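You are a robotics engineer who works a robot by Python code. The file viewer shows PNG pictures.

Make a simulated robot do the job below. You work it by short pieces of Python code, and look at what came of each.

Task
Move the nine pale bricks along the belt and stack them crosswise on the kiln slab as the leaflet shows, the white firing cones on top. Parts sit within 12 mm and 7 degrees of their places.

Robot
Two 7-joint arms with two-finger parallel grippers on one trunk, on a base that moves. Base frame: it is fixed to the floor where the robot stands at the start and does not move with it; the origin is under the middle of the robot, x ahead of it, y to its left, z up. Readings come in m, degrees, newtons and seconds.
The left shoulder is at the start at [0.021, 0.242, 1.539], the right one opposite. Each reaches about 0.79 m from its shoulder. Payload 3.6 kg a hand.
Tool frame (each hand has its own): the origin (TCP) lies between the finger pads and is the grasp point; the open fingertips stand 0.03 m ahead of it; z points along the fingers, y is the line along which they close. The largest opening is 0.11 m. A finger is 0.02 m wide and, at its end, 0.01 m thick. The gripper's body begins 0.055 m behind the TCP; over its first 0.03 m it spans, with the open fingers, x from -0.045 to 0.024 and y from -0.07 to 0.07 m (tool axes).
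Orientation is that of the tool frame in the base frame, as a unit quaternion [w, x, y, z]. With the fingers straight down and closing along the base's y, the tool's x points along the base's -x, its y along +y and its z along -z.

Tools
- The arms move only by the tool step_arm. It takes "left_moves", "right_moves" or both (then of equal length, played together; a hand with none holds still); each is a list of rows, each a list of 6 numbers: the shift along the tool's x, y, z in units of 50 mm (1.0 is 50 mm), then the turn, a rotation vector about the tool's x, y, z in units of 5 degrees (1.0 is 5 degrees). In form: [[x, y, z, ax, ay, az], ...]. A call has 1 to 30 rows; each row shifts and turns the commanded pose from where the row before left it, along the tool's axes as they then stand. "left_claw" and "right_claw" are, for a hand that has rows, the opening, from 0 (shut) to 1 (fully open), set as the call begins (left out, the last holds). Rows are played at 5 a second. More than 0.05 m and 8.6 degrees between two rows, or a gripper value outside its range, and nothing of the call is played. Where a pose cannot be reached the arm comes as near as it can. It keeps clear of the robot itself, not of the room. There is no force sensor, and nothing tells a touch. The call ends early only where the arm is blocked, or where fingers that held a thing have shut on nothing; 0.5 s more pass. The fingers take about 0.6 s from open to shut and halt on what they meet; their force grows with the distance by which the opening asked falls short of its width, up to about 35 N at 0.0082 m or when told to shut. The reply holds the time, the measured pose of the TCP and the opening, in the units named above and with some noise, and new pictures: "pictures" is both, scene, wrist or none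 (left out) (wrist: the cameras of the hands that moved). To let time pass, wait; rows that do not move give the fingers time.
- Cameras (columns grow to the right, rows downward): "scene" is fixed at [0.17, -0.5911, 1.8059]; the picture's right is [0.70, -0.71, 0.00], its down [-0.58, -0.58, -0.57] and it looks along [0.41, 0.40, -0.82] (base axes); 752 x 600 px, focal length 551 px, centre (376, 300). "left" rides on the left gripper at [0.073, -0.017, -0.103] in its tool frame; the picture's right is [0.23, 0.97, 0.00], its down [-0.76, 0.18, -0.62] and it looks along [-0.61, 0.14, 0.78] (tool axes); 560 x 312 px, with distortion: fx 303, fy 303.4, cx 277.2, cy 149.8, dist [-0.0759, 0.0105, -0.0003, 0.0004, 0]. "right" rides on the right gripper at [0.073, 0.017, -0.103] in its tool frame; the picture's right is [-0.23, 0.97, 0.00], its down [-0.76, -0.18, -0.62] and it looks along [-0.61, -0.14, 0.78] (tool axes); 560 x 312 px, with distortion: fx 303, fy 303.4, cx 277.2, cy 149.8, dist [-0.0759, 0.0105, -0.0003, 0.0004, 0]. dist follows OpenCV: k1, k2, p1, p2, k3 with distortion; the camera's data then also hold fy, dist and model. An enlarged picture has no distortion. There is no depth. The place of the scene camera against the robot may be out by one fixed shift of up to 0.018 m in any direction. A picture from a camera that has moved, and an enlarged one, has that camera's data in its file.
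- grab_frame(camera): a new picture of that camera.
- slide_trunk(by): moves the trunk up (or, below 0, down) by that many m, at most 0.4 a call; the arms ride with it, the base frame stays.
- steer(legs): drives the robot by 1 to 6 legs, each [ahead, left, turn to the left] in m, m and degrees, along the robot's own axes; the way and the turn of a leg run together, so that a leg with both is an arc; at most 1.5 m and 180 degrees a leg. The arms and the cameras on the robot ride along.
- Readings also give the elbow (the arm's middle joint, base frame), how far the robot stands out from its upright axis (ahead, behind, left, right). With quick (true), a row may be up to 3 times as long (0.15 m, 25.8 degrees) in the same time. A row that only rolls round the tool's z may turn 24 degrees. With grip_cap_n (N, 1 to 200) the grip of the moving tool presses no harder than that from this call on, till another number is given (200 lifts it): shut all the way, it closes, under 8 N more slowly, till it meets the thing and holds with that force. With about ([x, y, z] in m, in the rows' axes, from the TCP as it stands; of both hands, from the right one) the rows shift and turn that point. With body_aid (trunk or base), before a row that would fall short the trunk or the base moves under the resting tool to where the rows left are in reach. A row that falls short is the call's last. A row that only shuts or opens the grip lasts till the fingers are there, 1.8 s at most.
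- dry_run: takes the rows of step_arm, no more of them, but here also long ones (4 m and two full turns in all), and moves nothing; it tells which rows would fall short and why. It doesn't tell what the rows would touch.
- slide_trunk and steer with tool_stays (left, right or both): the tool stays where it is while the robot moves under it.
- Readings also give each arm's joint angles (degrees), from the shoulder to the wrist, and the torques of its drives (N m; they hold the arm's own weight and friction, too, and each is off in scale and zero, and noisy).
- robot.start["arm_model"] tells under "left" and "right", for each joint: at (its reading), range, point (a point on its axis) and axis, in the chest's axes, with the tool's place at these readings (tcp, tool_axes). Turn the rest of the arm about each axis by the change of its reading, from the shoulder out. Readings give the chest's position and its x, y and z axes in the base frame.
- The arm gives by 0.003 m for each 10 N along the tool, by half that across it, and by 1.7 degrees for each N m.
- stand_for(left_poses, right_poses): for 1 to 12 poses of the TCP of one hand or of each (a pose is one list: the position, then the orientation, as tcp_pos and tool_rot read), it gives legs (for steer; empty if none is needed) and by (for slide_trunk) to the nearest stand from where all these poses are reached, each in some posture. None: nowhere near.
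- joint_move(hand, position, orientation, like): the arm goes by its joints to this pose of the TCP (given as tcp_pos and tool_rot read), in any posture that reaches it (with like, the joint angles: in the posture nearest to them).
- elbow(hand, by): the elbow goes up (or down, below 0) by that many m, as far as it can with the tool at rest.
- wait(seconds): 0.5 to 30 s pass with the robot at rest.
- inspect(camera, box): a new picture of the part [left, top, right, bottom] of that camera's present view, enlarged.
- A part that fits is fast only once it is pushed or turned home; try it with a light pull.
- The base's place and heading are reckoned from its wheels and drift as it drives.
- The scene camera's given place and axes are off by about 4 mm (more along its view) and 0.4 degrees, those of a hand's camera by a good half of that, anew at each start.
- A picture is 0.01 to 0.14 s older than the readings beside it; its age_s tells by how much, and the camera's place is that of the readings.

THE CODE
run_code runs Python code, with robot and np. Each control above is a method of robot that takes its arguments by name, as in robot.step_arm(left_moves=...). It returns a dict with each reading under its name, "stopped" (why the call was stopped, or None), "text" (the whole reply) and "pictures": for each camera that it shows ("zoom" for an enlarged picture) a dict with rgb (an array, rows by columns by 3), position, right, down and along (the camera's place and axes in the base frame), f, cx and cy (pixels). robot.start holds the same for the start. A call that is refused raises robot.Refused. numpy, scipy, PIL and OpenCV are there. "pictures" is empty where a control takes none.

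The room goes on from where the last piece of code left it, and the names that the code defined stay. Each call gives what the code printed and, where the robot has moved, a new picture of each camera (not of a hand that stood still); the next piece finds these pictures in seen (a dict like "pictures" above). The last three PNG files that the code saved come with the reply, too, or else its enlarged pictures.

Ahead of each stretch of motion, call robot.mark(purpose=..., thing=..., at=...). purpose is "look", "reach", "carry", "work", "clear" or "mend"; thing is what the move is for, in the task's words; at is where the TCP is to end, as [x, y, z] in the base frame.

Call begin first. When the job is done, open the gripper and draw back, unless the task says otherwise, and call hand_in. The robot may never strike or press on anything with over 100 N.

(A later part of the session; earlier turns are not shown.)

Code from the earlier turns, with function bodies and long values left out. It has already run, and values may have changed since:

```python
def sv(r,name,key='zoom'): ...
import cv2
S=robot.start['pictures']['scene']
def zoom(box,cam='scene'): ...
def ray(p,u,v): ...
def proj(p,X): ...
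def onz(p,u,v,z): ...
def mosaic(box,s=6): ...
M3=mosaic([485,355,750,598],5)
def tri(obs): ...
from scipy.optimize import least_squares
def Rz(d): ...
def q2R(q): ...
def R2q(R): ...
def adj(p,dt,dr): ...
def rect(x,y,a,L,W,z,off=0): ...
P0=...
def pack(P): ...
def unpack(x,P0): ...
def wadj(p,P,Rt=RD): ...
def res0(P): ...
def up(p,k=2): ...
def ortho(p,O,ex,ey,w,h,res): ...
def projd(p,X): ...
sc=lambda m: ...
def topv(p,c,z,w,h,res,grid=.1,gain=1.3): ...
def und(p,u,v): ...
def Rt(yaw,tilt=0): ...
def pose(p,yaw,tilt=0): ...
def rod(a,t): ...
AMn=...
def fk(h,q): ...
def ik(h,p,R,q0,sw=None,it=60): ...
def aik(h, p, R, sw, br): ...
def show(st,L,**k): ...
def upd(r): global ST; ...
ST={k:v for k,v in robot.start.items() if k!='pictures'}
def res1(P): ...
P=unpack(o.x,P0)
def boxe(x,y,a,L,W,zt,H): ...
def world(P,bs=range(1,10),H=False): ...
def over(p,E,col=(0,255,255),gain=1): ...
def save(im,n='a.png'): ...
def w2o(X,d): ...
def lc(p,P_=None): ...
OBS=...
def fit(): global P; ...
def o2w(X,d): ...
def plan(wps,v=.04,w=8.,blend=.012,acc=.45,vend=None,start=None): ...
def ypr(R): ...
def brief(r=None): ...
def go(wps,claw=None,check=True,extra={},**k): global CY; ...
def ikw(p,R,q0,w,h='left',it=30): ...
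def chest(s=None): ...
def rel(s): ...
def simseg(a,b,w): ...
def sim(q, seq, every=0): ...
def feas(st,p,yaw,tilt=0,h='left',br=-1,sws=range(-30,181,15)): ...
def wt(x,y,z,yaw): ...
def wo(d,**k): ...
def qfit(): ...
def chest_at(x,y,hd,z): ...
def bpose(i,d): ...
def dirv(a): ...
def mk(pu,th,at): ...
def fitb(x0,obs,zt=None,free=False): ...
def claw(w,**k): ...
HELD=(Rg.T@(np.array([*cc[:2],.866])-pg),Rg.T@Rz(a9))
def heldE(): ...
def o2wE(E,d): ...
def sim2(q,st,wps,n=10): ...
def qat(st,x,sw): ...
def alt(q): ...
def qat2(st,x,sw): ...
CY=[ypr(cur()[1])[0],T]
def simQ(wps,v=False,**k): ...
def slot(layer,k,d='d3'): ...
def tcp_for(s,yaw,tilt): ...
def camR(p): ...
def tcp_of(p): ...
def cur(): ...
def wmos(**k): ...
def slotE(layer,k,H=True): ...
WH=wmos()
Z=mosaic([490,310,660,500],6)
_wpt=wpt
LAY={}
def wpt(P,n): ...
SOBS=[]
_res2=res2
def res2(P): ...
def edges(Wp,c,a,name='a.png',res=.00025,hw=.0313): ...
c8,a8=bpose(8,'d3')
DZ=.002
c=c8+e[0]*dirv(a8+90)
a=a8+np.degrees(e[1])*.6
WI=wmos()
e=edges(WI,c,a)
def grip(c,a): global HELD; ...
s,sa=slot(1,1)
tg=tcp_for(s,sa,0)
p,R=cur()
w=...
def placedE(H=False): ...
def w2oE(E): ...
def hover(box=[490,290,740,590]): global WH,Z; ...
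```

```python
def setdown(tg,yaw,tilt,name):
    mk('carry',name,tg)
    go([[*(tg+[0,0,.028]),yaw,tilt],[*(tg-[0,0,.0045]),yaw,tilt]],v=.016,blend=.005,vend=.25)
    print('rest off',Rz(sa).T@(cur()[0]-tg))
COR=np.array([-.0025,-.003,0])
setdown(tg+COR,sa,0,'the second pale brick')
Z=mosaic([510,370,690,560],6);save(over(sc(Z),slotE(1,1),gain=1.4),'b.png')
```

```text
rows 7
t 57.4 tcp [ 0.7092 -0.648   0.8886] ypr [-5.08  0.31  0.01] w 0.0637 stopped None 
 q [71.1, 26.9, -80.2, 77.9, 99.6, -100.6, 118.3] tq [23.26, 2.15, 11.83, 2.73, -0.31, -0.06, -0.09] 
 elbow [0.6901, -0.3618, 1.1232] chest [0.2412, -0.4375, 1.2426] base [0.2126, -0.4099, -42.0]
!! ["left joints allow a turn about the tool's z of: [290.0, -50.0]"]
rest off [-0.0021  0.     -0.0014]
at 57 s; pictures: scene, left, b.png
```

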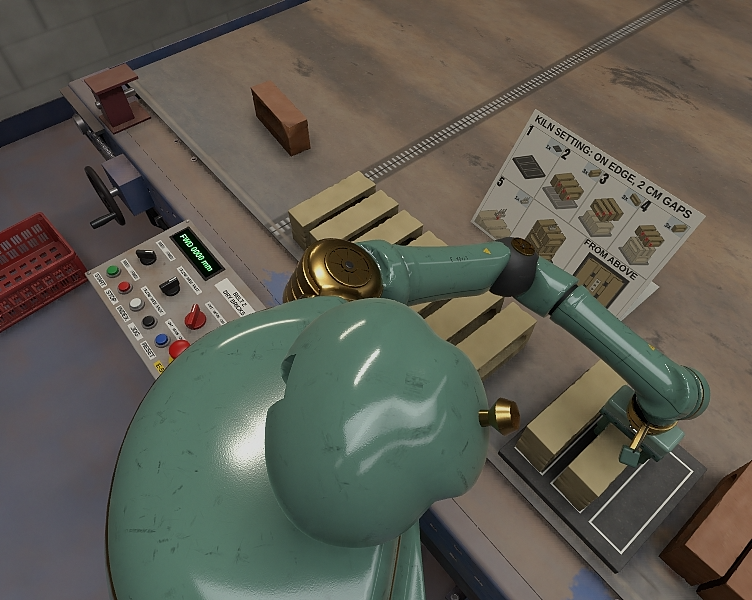

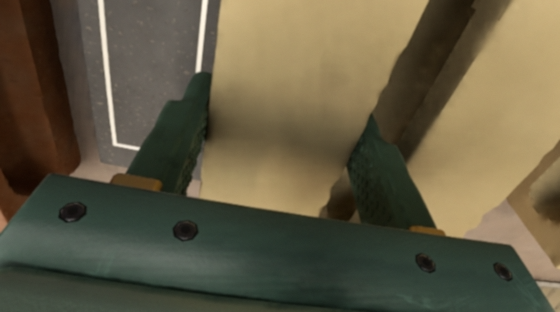

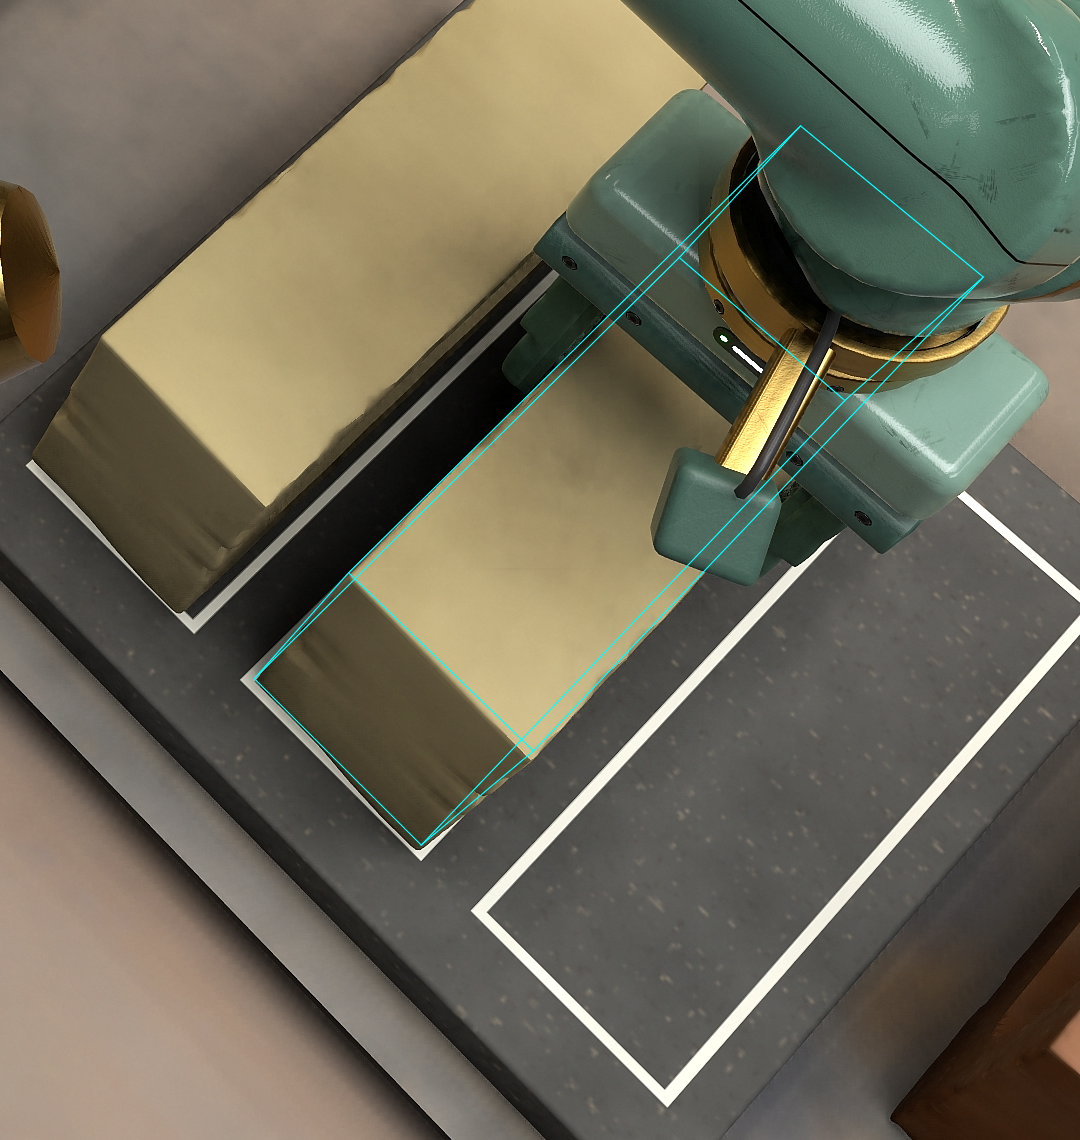

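```python
NAMES={7:'third',6:'fourth',5:'fifth',4:'sixth',3:'seventh',2:'eighth',1:'ninth',8:'second'}
def nm(i): return 'the %s pale brick'%NAMES[i]
_simQ=simQ
def simQ(wps,**k):
    rows,Q=plan(wps,**k);o,B=chest();q=ST['left_joint angles'];rg=AMn['left']['rng'];out=[]
    for x in Q:
        q,e=ikw(B.T@(x[:3]-o),B.T@Rt(*x[3:]),q,[1]*7);ps=fk('left',q)[2];el=B@ps[3]+o
        out.append([*q,np.minimum(q-rg[:,0],rg[:,1]-q).min(),el[2],np.linalg.norm(ps[5]-ps[1])])
    out=np.array(out);print(len(rows),'rows; end',np.round(q),'margin %.0f elbow z %.3f D %.3f dq %.0f'%(out[:,7].min(),out[:,8].min(),out[:,9].max(),np.abs(np.diff(out[:,:7],axis=0)).max()));return q,out[:,7].min(),out[:,8].min()
def brief(r=None):
    p,R=cur();print('t',ST['clock'],'tcp',p,'ypr',ypr(R),'w',ST['left_width'],'stopped',ST['stopped'],'q',np.round(ST['left_joint angles']),'elbow',ST['left_elbow'],'chest z',ST['chest position'][2])
    if r is not None:
        ex=[l for l in r['text'].split('\n') if l.split(':')[0] not in robot.start and 'allow a turn' not in l]
        if ex:print('!!',ex)
def nextbrick(prev,i,tilt=0,via=[],run=True):
    global c,a,e,WH
    c,a=bpose(i,'d3');c=c+COR*.5;p,R=cur()
    w=[[*(p+[0,0,.065]),*CY]]+via+[[*(c+[0,0,.085]),a,tilt],[*(c+[0,0,.06]),a,tilt]]
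    q,m,ez=simQ(w,v=.045,w=8.5)
    if not run:return q
    assert m>5 and ez>.97
    mk('clear',nm(prev),p+[0,0,.065]);claw(.075)
    p,R=cur();w[0][:3]=p+[0,0,.067]
    mk('reach',nm(i),c);go(w,v=.045,w=8.5)
    WH=wmos();e=edges(WH,c,a)
nextbrick(8,7)
Z=mosaic([490,330,740,590],4);save(over(sc(Z),slotE(1,1,0)+slotE(1,0,0),gain=1.3),'b.png')
```

```text
11 rows; end [ 61.  82. -78. 123.  99. -88. 106.] margin 20 elbow z 1.127 D 0.500 dq 8
t 58.9 tcp [ 0.7096 -0.6489  0.8876] ypr [-5.16  0.23  0.06] w 0.0746 stopped None q [  71.   27.  -80.   77.   99. -100.  118.] elbow [0.6918, -0.3638, 1.1206] chest z 1.2426
rows 11
t 61.5 tcp [ 0.7217 -0.3576  0.9258] ypr [-5.69 -0.4  -0.17] w 0.0746 stopped None q [ 62.  82. -79. 122. 100. -88. 105.] elbow [0.6681, -0.0865, 1.2044] chest z 1.2426
edges n 75 68 lat -0.2 mm yaw -0.39 width 62.1
at 62 s; pictures: scene, left, a.png, b.png
```

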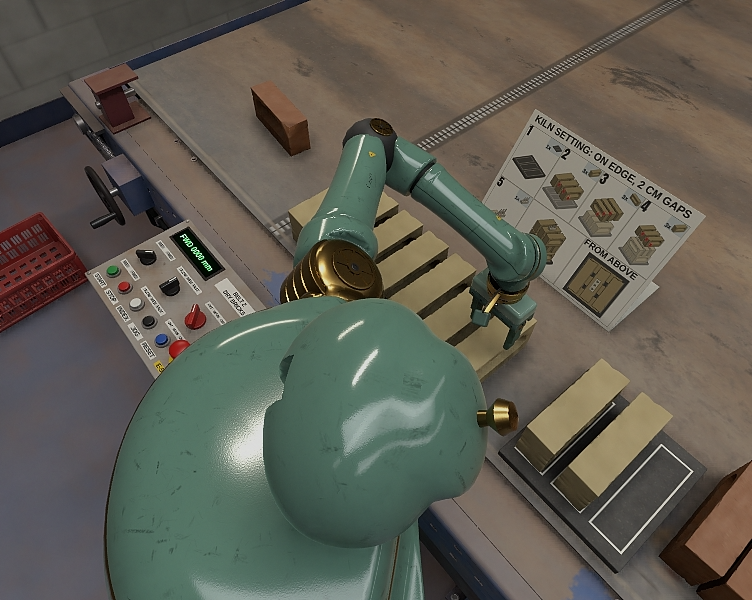

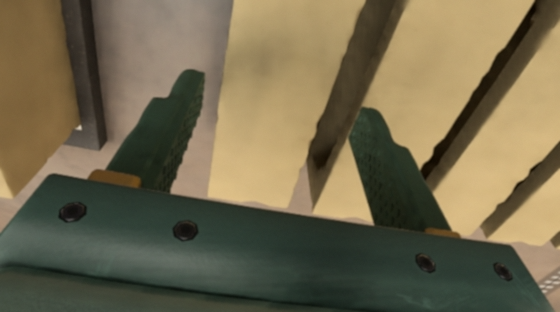

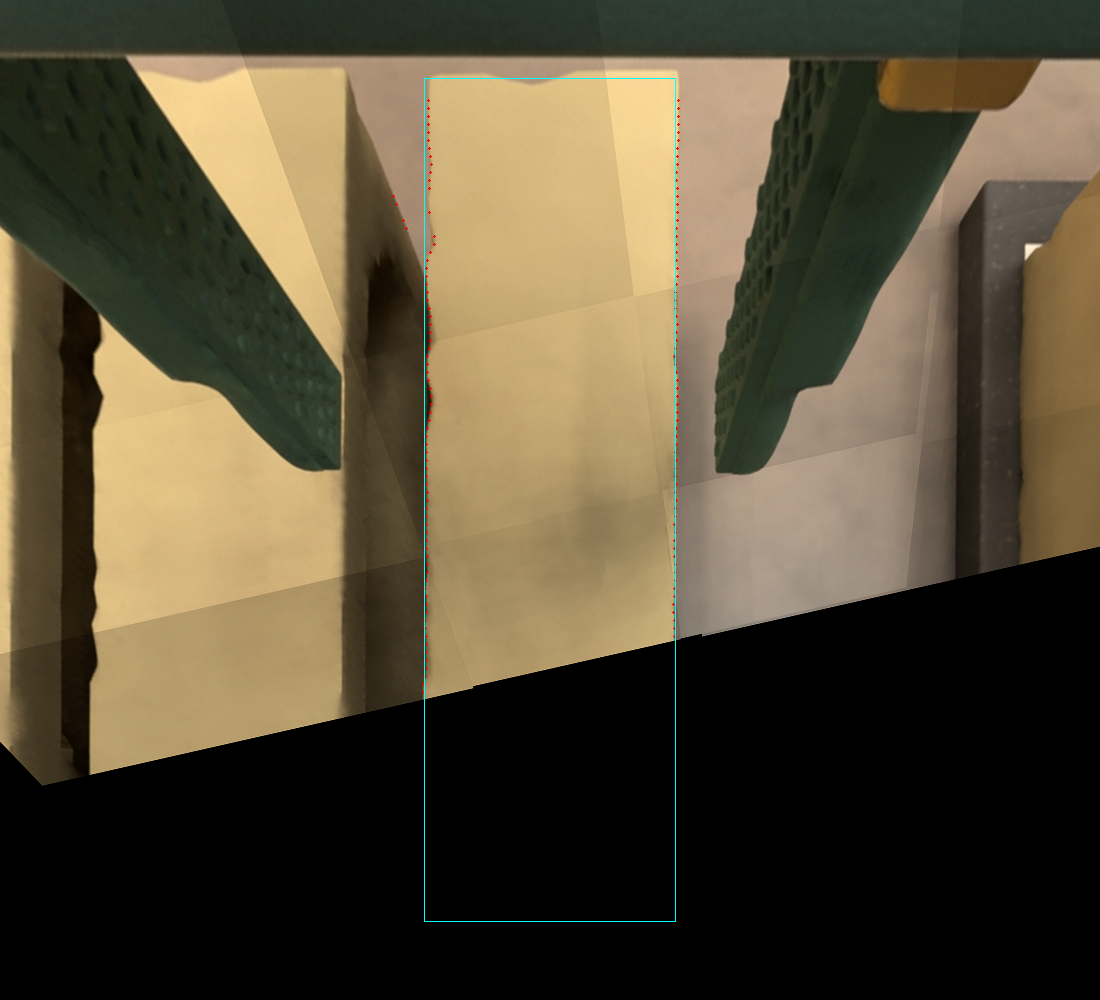

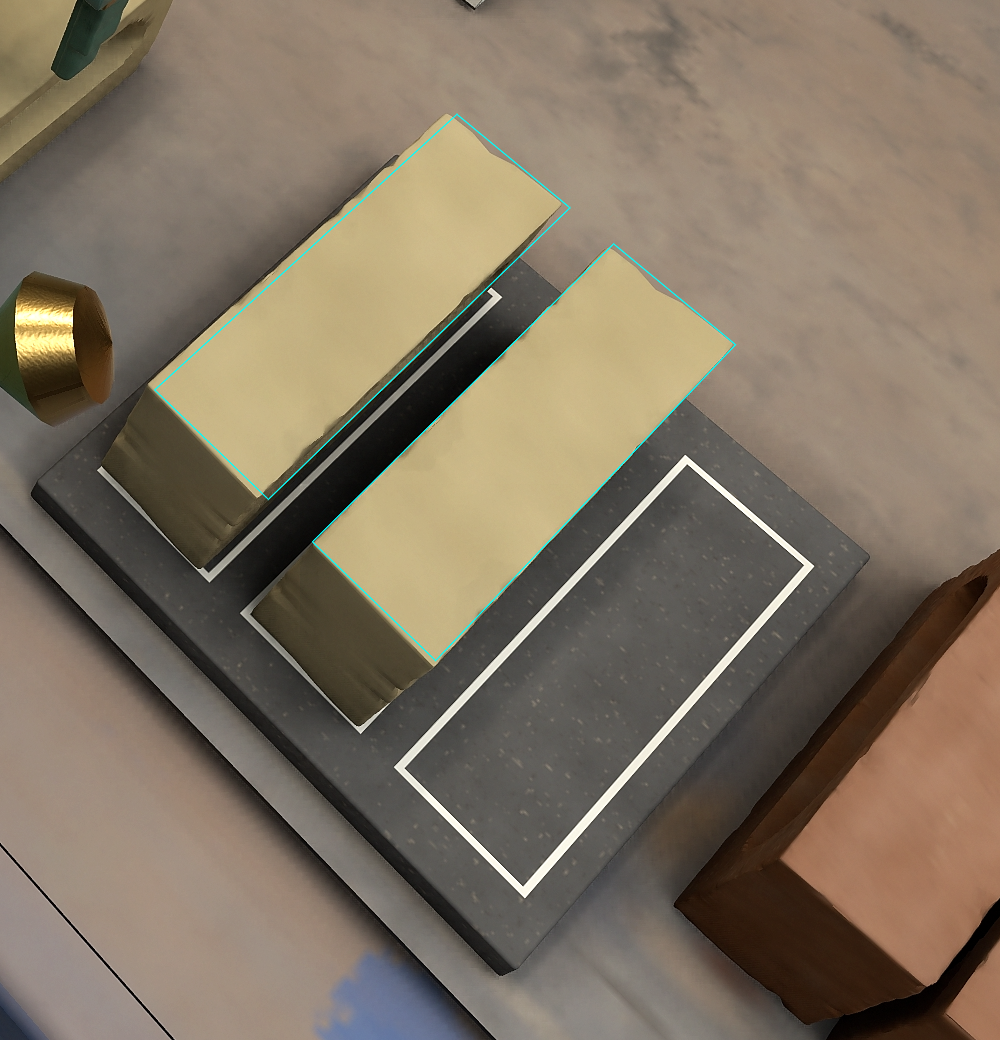

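```python
def descend(i,along=0,tilt=0):
    global c,a,e
    c=c+e[0]*dirv(a+90)+along*dirv(a);a=a+np.degrees(e[1])*.5
    g=c+[0,0,DZ]-.0004*dirv(a+90)-.014*np.sin(np.radians(tilt))*dirv(a)
    mk('reach',nm(i),g)
    go([[*(g+[0,0,.04]),a,tilt],[*g,a,tilt]],v=.02,blend=.005,vend=.35)
    WI=wmos();e=edges(WI,c,a);print('tcp-brick',Rz(a).T@(cur()[0]-c))
    u,v=proj(sc(S),c);Z=zoom([int(u-65),int(v-60),int(u+75),int(v+50)]);save(over(sc(Z),world(P,bs=range(max(1,i-1),i+1))),'b.png')
descend(7,.0015)
```

```text
rows 6
t 63.0 tcp [ 0.7181 -0.3593  0.8702] ypr [-5.54 -0.14  0.21] w 0.0746 stopped None q [ 56.  77. -81. 117.  90. -80. 103.] elbow [0.6735, -0.103, 1.1797] chest z 1.2426
edges n 39 25 lat 0.8 mm yaw -0.36 width 62.3
tcp-brick [-0.002  -0.0002  0.0027]
at 63 s; pictures: scene, left, a.png, b.png
```

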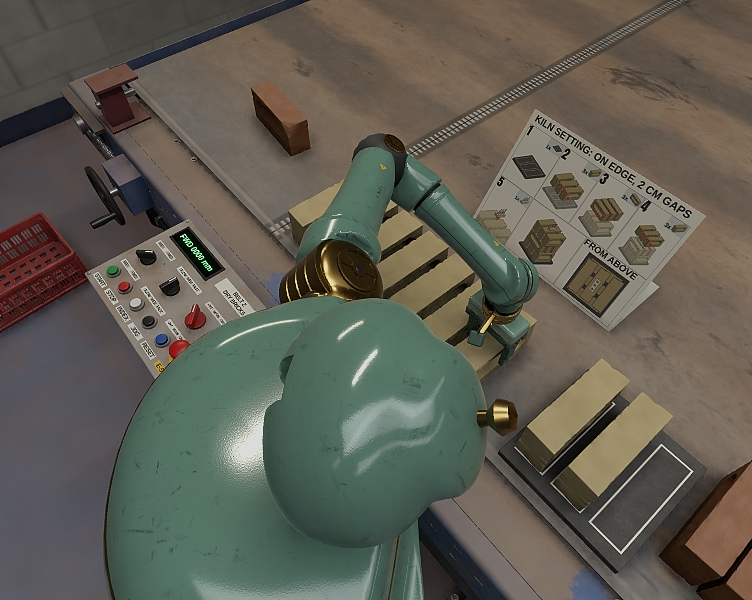

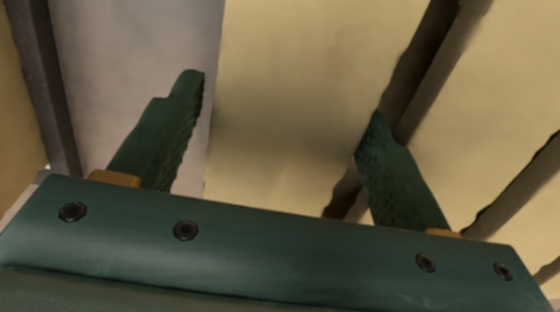

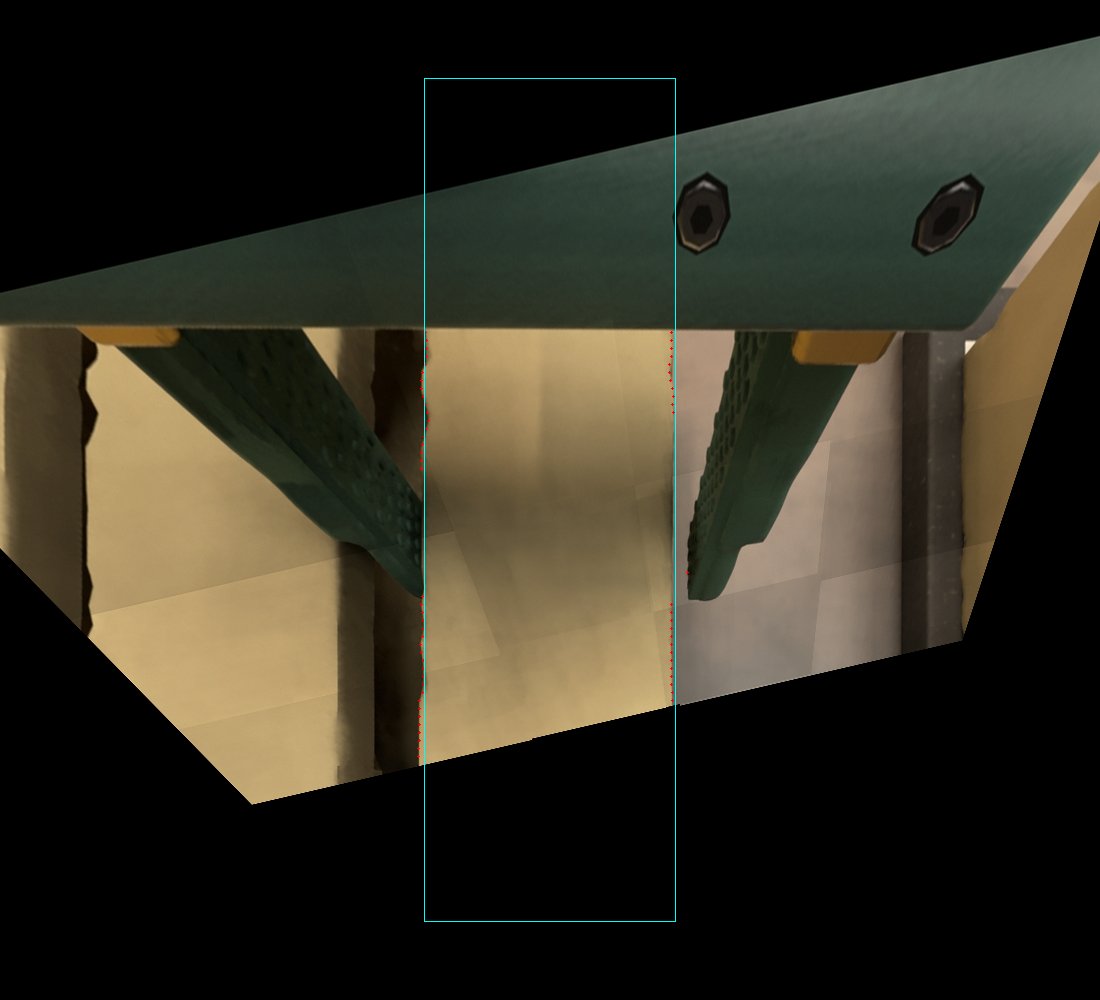

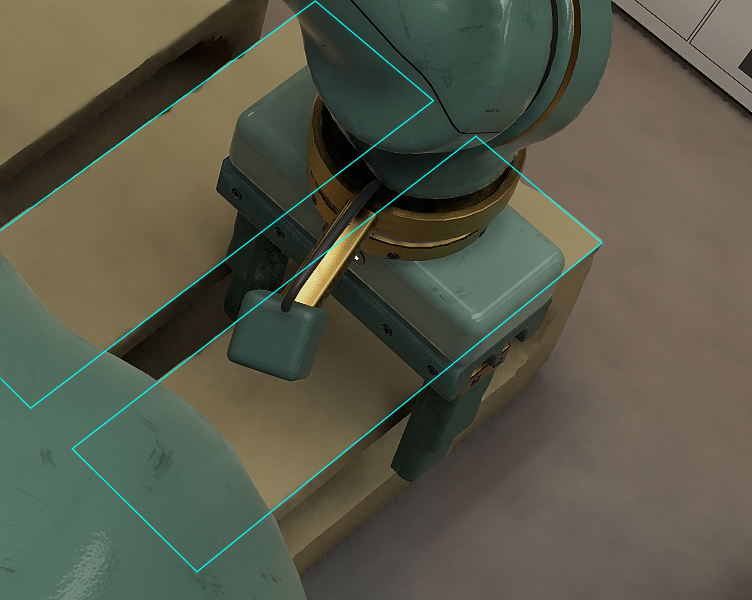

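```python
print('red',onz(sc(M3),868,1005,.77),onz(sc(M3),1003,948,.868),onz(sc(M3),1324,548,.868))
grip(c,a)
s,sa=slot(1,2);tg=tcp_for(s,sa,0)+COR+[.001,0,0];p,R=cur()
w=[[p[0],p[1]-.003,.90,a,0],[p[0],p[1]-.05,.99,a,0],[p[0]-.003,p[1]-.11,1.022,a,0],[tg[0],tg[1]+.03,1.022,sa,0],[tg[0],tg[1]-.002,1.0,sa,0],[tg[0],tg[1],tg[2]+.045,sa,0]]
q,m,ez=simQ(w,v=.045);assert m>5
mk('carry',nm(7),tg)
go(w,v=.045);hover([520,330,750,598])
```

```text
red [ 0.6334 -0.8073  0.77  ] [ 0.6329 -0.808   0.868 ] [ 0.8271 -0.8266  0.868 ]
t 64.1 tcp [ 0.7195 -0.3576  0.8701] ypr [-5.34 -0.03  0.24] w 0.0638 stopped None q [ 56.  77. -81. 117.  90. -80. 104.] elbow [0.6752, -0.0987, 1.1795] chest z 1.2419
held [-0.0007  0.      0.0027]
14 rows; end [  77.   10.  -76.   56.  103. -107.  115.] margin 21 elbow z 1.146 D 0.557 dq 13
rows 14
t 67.4 tcp [ 0.7021 -0.737   0.9364] ypr [-5.33  0.1  -0.04] w 0.0638 stopped None q [  78.   10.  -78.   56.  104. -106.  115.] elbow [0.6547, -0.4526, 1.1502] chest z 1.2409
off [ 0.0001 -0.0041  0.0458]
at 67 s; pictures: scene, left, a.png, b.png
```

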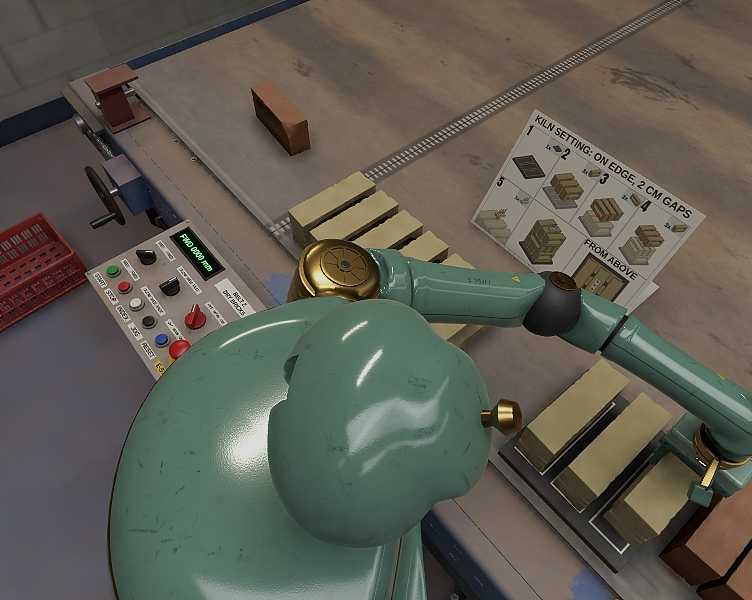

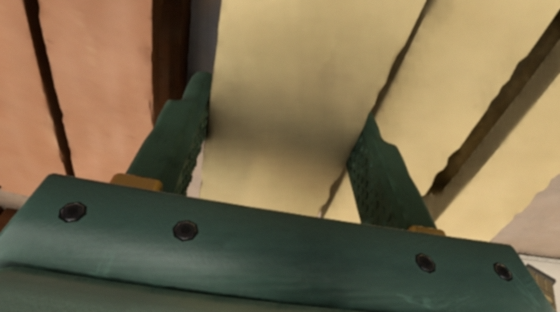

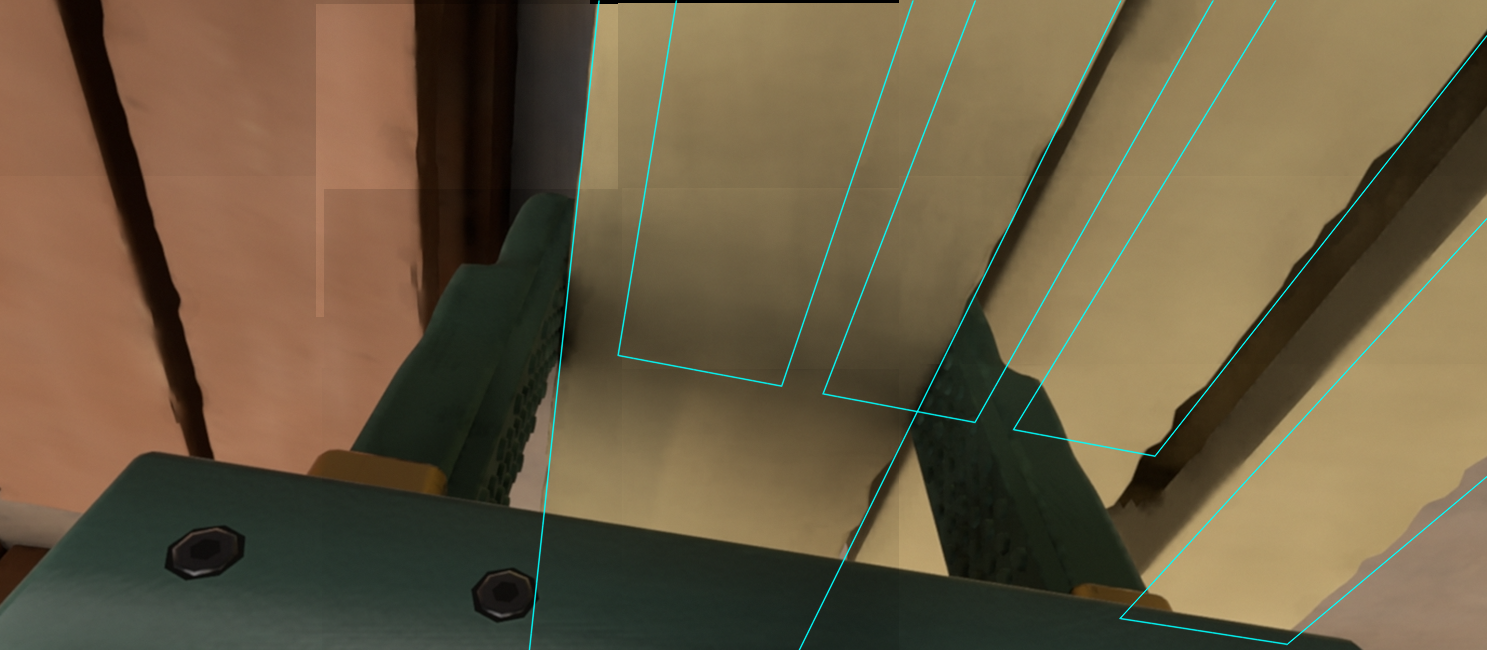

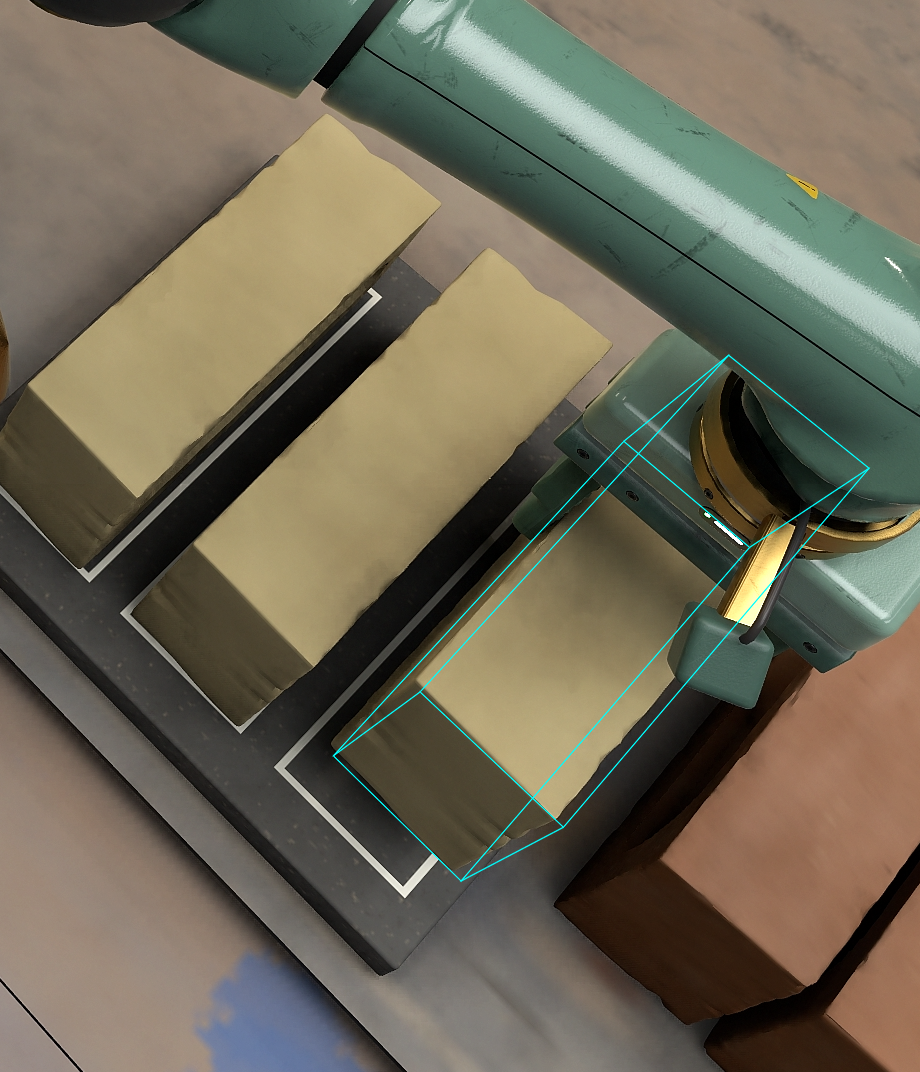

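```python
setdown(tg+[.0005,-.0015,0],sa,0,nm(7))
Z=mosaic([570,400,740,590],6);save(over(sc(Z),slotE(1,2),gain=1.4),'b.png')
q=nextbrick(7,6,run=False)
for k in(0,2):
    s,sa=slot(2,k);print(s,sim2(q,chest(),[[*(c+[0,0,.06]),a,0],[*c,a,0],[c[0],c[1]-.05,.99,a,0],[s[0],s[1],1.02,sa-90,0],[*s,sa-90,0]]))
```

```text
rows 7
t 69.0 tcp [ 0.7038 -0.734   0.8894] ypr [-5.33  0.06 -0.01] w 0.0638 stopped None q [  74.    8.  -78.   51.   98. -100.  109.] elbow [0.6451, -0.4552, 1.127] chest z 1.2409
rest off [ 0.0009  0.0006 -0.0012]
14 rows; end [ 55.  97. -78. 124.  98. -76.  89.] margin 18 elbow z 1.132 D 0.564 dq 13
[ 0.7974 -0.653   0.9852] (array([  74.5431,   23.5422,  -59.8731,   63.0758,  105.0462, -122.463 ,   21.1737]), 'm17 j2 94 ez1.14 dq11 D0.542')
[ 0.6274 -0.6372  0.9852] (array([  70.2989,   27.4178,  -68.5716,  101.1989,  115.003 , -128.3953,   59.8208]), 'm16 j2 94 ez1.12 dq8 D0.426')
at 69 s; pictures: scene, left, b.png
```

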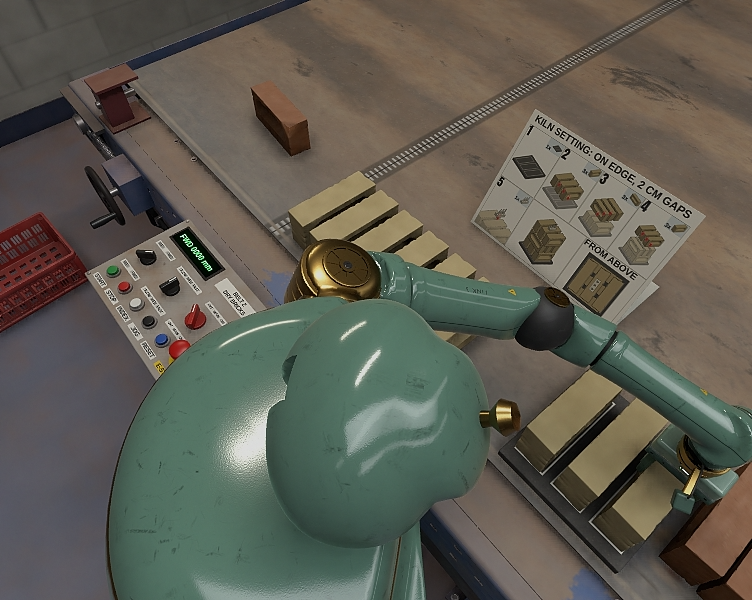

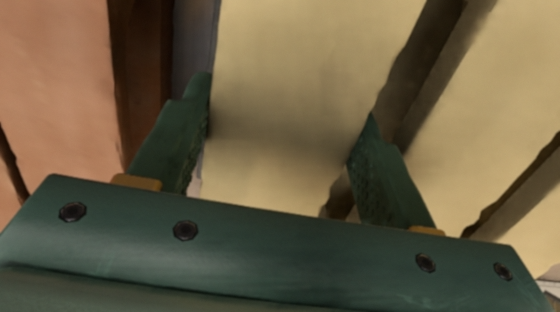

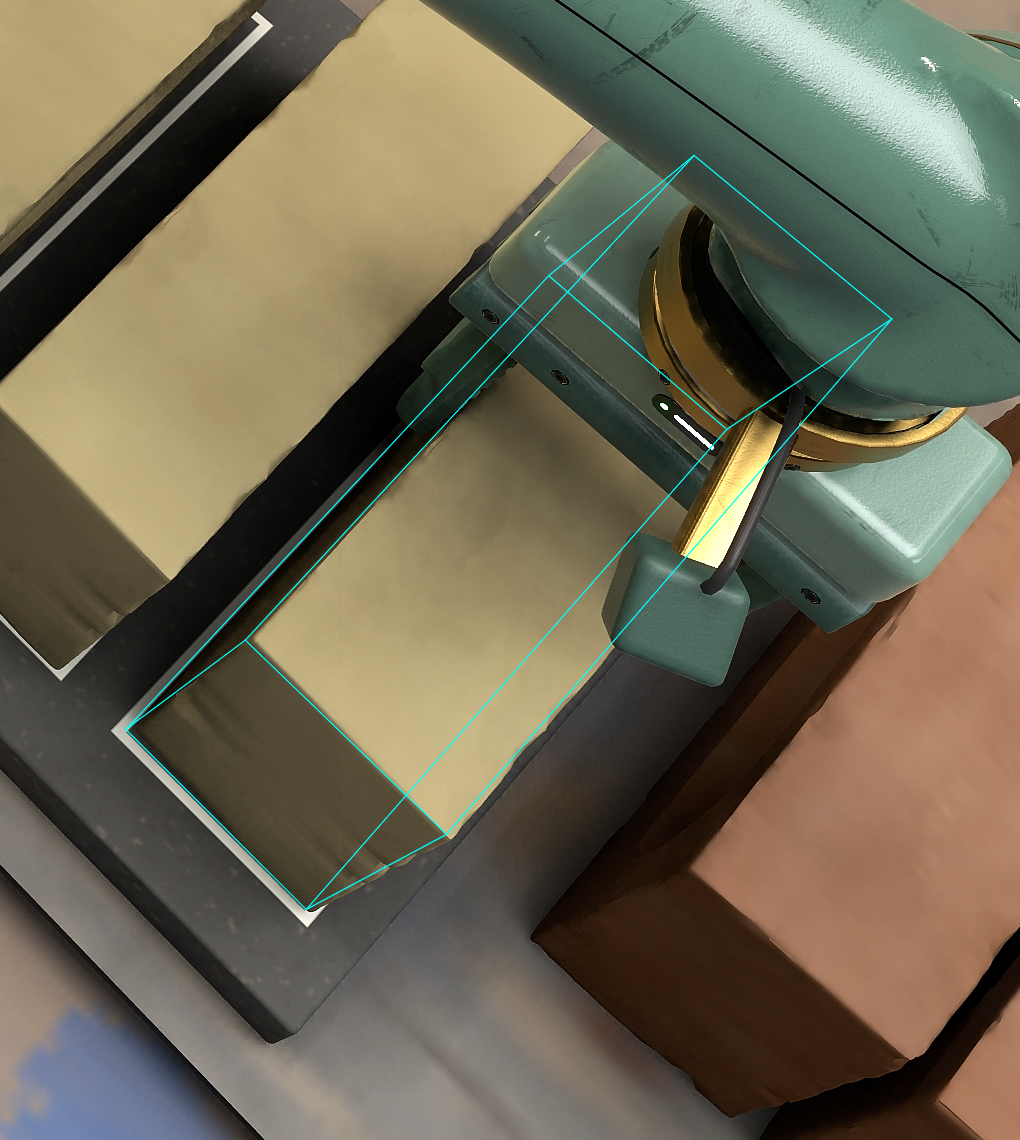

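```python
nextbrick(7,6)
Z=mosaic([490,330,750,590],4);save(over(sc(Z),slotE(1,1,0)+slotE(1,0,0)+slotE(1,2,0),gain=1.3),'b.png');ZL1=Z
```

```text
14 rows; end [ 55.  97. -78. 124.  98. -76.  89.] margin 18 elbow z 1.132 D 0.564 dq 13
t 69.8 tcp [ 0.702  -0.7331  0.886 ] ypr [-5.29  0.07  0.04] w 0.0746 stopped None q [ 74.   8. -78.  50.  98. -99. 108.] elbow [0.6403, -0.454, 1.1274] chest z 1.2415
rows 14
t 73.0 tcp [ 0.7273 -0.2777  0.9254] ypr [-5.3  -0.12  0.01] w 0.0746 stopped None q [ 59.  96. -81. 124.  98. -77.  90.] elbow [0.627, -0.0383, 1.2446] chest z 1.241
edges n 76 69 lat -0.8 mm yaw -0.34 width 61.9
at 73 s; pictures: scene, left, a.png, b.png
```

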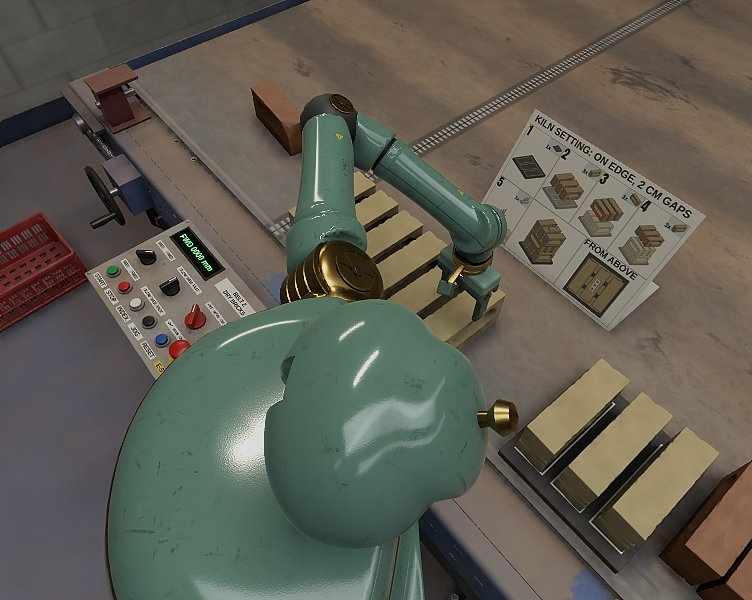

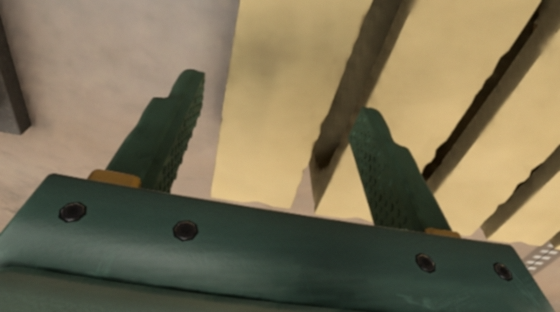

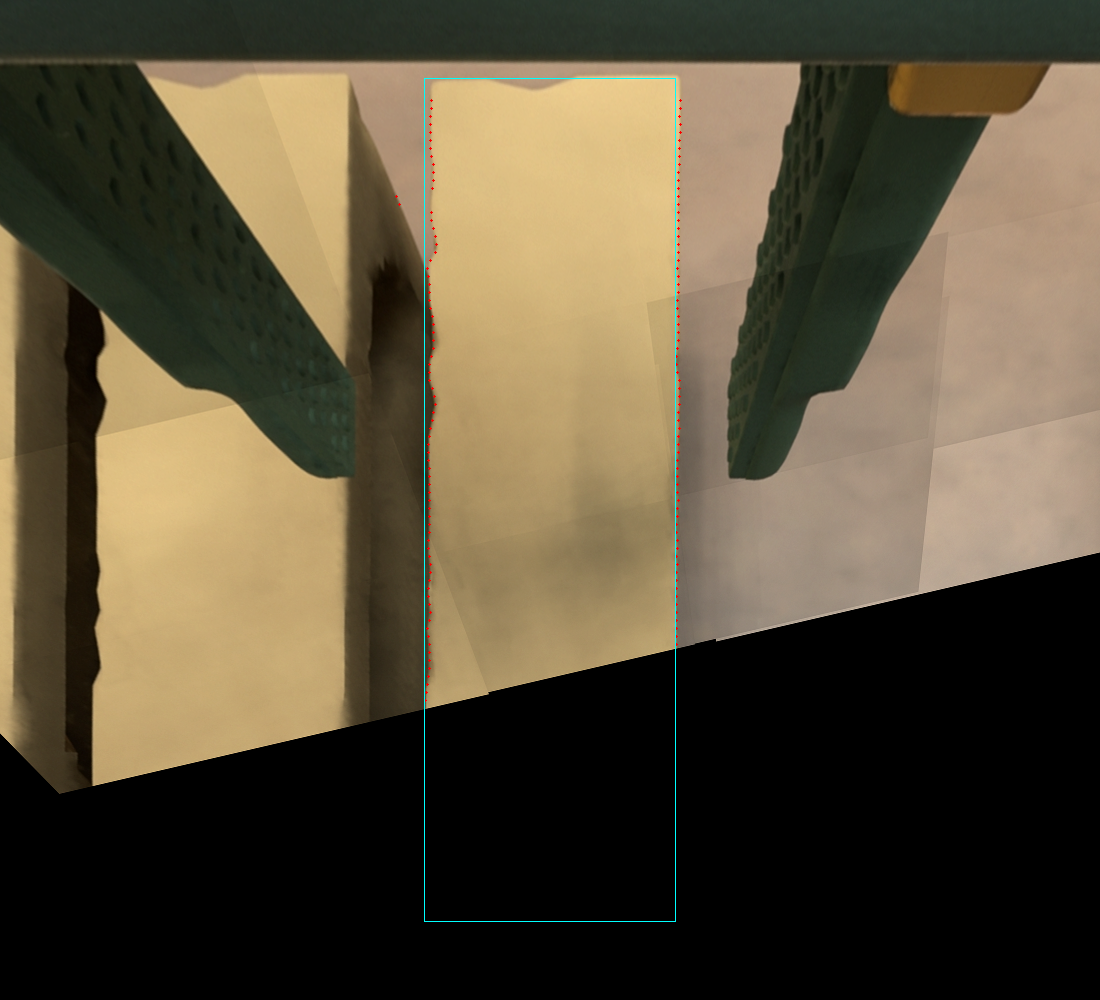

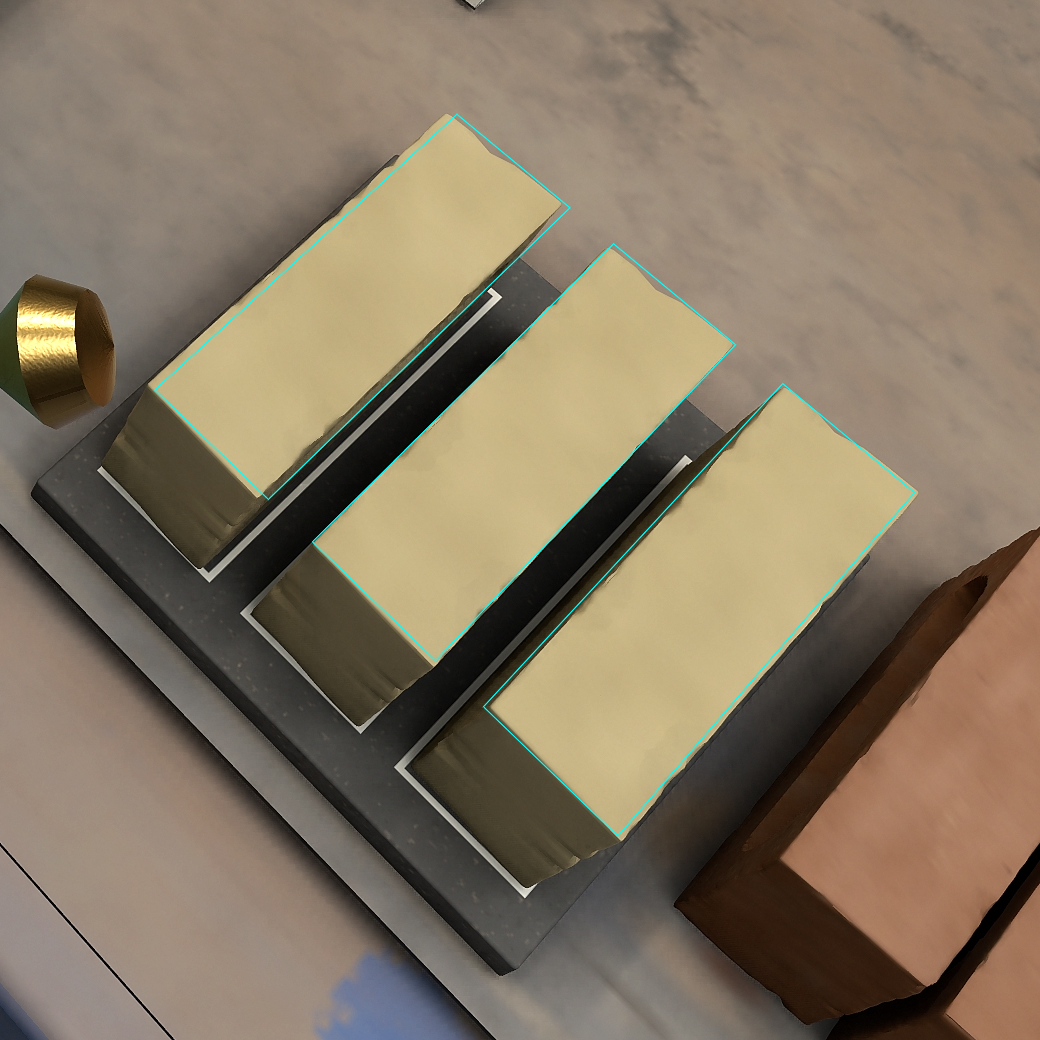

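```python
descend(6,.0005)
```

```text
rows 6
t 74.5 tcp [ 0.7251 -0.2753  0.8706] ypr [-5.37  0.02  0.  ] w 0.0746 stopped None q [ 54.  91. -85. 119.  89. -68.  89.] elbow [0.6388, -0.0509, 1.2245] chest z 1.241
edges n 40 26 lat 0.5 mm yaw -0.47 width 62.0
tcp-brick [-0.0016  0.0011  0.0032]
at 75 s; pictures: scene, left, a.png, b.png
```

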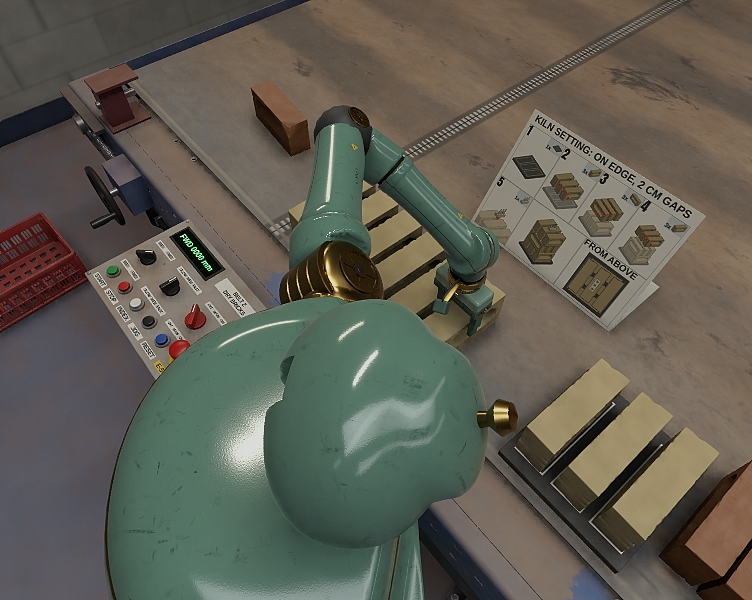

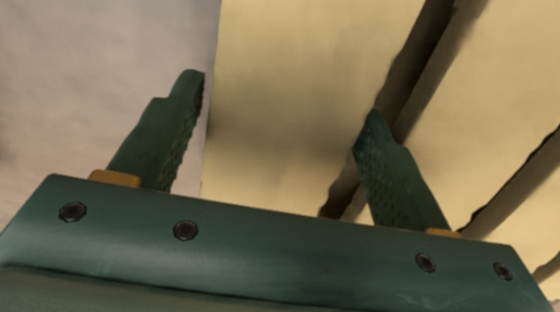

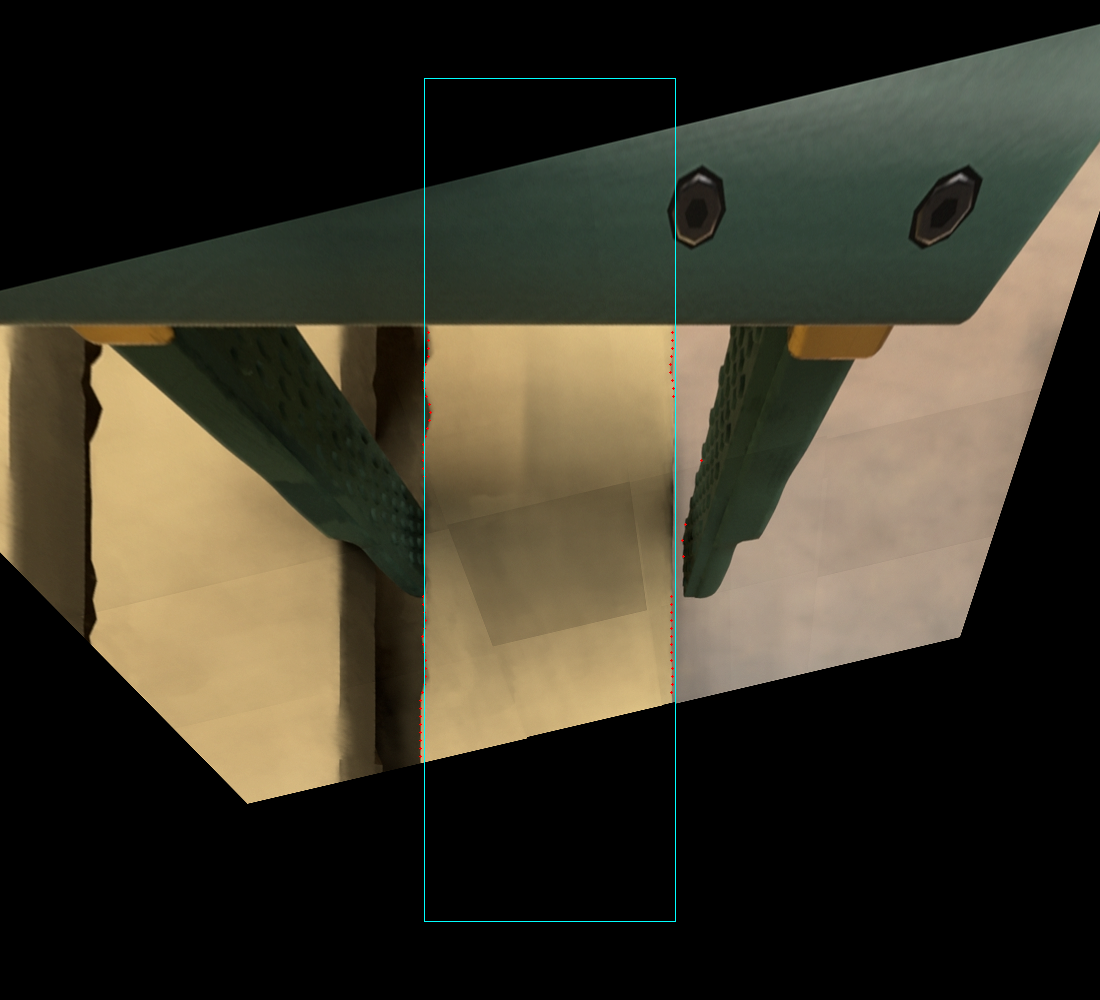

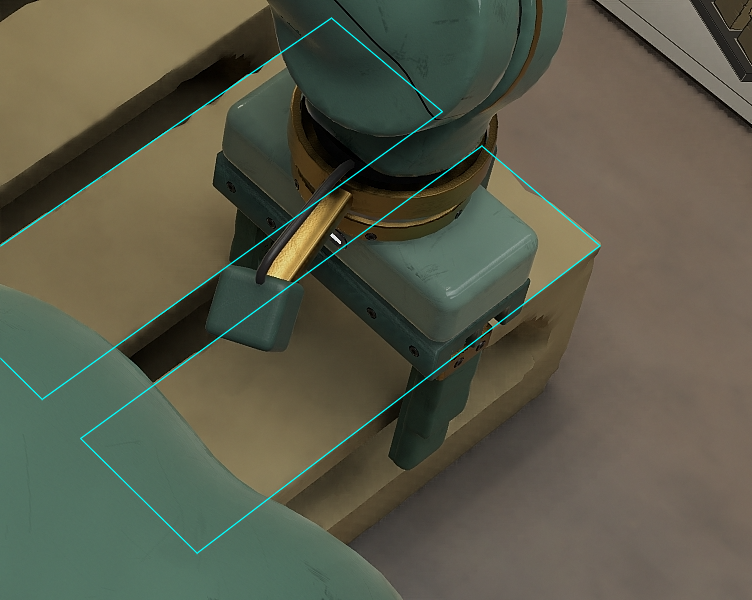

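```python
P['p2']=np.array([*o2w(slot(1,1)[0],P['d3'])[:2],-5.9]);LAY[2]=1;P0['p2']=P['p2']
P['p3']=np.array([*o2w(slot(1,2)[0],P['d3'])[:2]+[.0005,-.001],-5.9]);LAY[3]=1;P0['p3']=P['p3']
SOBS.append((ZL1,[(('p',2,0),(313,542)),(('p',2,1),(610,247)),(('p',2,2),(733,345)),(('p',2,3),(434,667)),(('p',2,7),(361,728)),(('p',3,0),(490,707)),(('p',3,1),(783,383)),(('p',3,2),(918,494)),(('p',3,3),(622,841)),(('p',3,7),(527,889))]))
grip(c,a)
s,sa=slot(2,0);tg=tcp_for(s,sa-90,0)+COR+[.001,0,0];p,R=cur()
w=[[p[0],p[1]-.003,.90,a,0],[p[0]+.005,p[1]-.05,.985,a-6,0],[p[0]+.02,p[1]-.12,1.025,a-30,0],[tg[0],tg[1]+.01,1.025,sa-90,0],[tg[0],tg[1],tg[2]+.032,sa-90,0]]
q,m,ez=simQ(w,v=.045,w=8.5);assert m>5
mk('carry',nm(6),tg)
go(w,v=.045,w=8.5);hover([520,270,750,560])
```

```text
t 75.7 tcp [ 0.7267 -0.2748  0.8717] ypr [-5.47 -0.05  0.03] w 0.0638 stopped None q [ 54.  91. -85. 119.  89. -68.  89.] elbow [0.6388, -0.0509, 1.2245] chest z 1.241
held [-0.0001  0.      0.0043]
15 rows; end [  79.   23.  -61.   63.  111. -127.   25.] margin 19 elbow z 1.165 D 0.542 dq 11
rows 15
t 79.3 tcp [ 0.7959 -0.656   1.0193] ypr [-95.35  -0.12  -0.37] w 0.0637 stopped None q [  79.   24.  -62.   63.  112. -126.   25.] elbow [0.6944, -0.3865, 1.1707] chest z 1.2412
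off [-0.     -0.0001  0.0299]
at 79 s; pictures: scene, left, a.png, b.png
```

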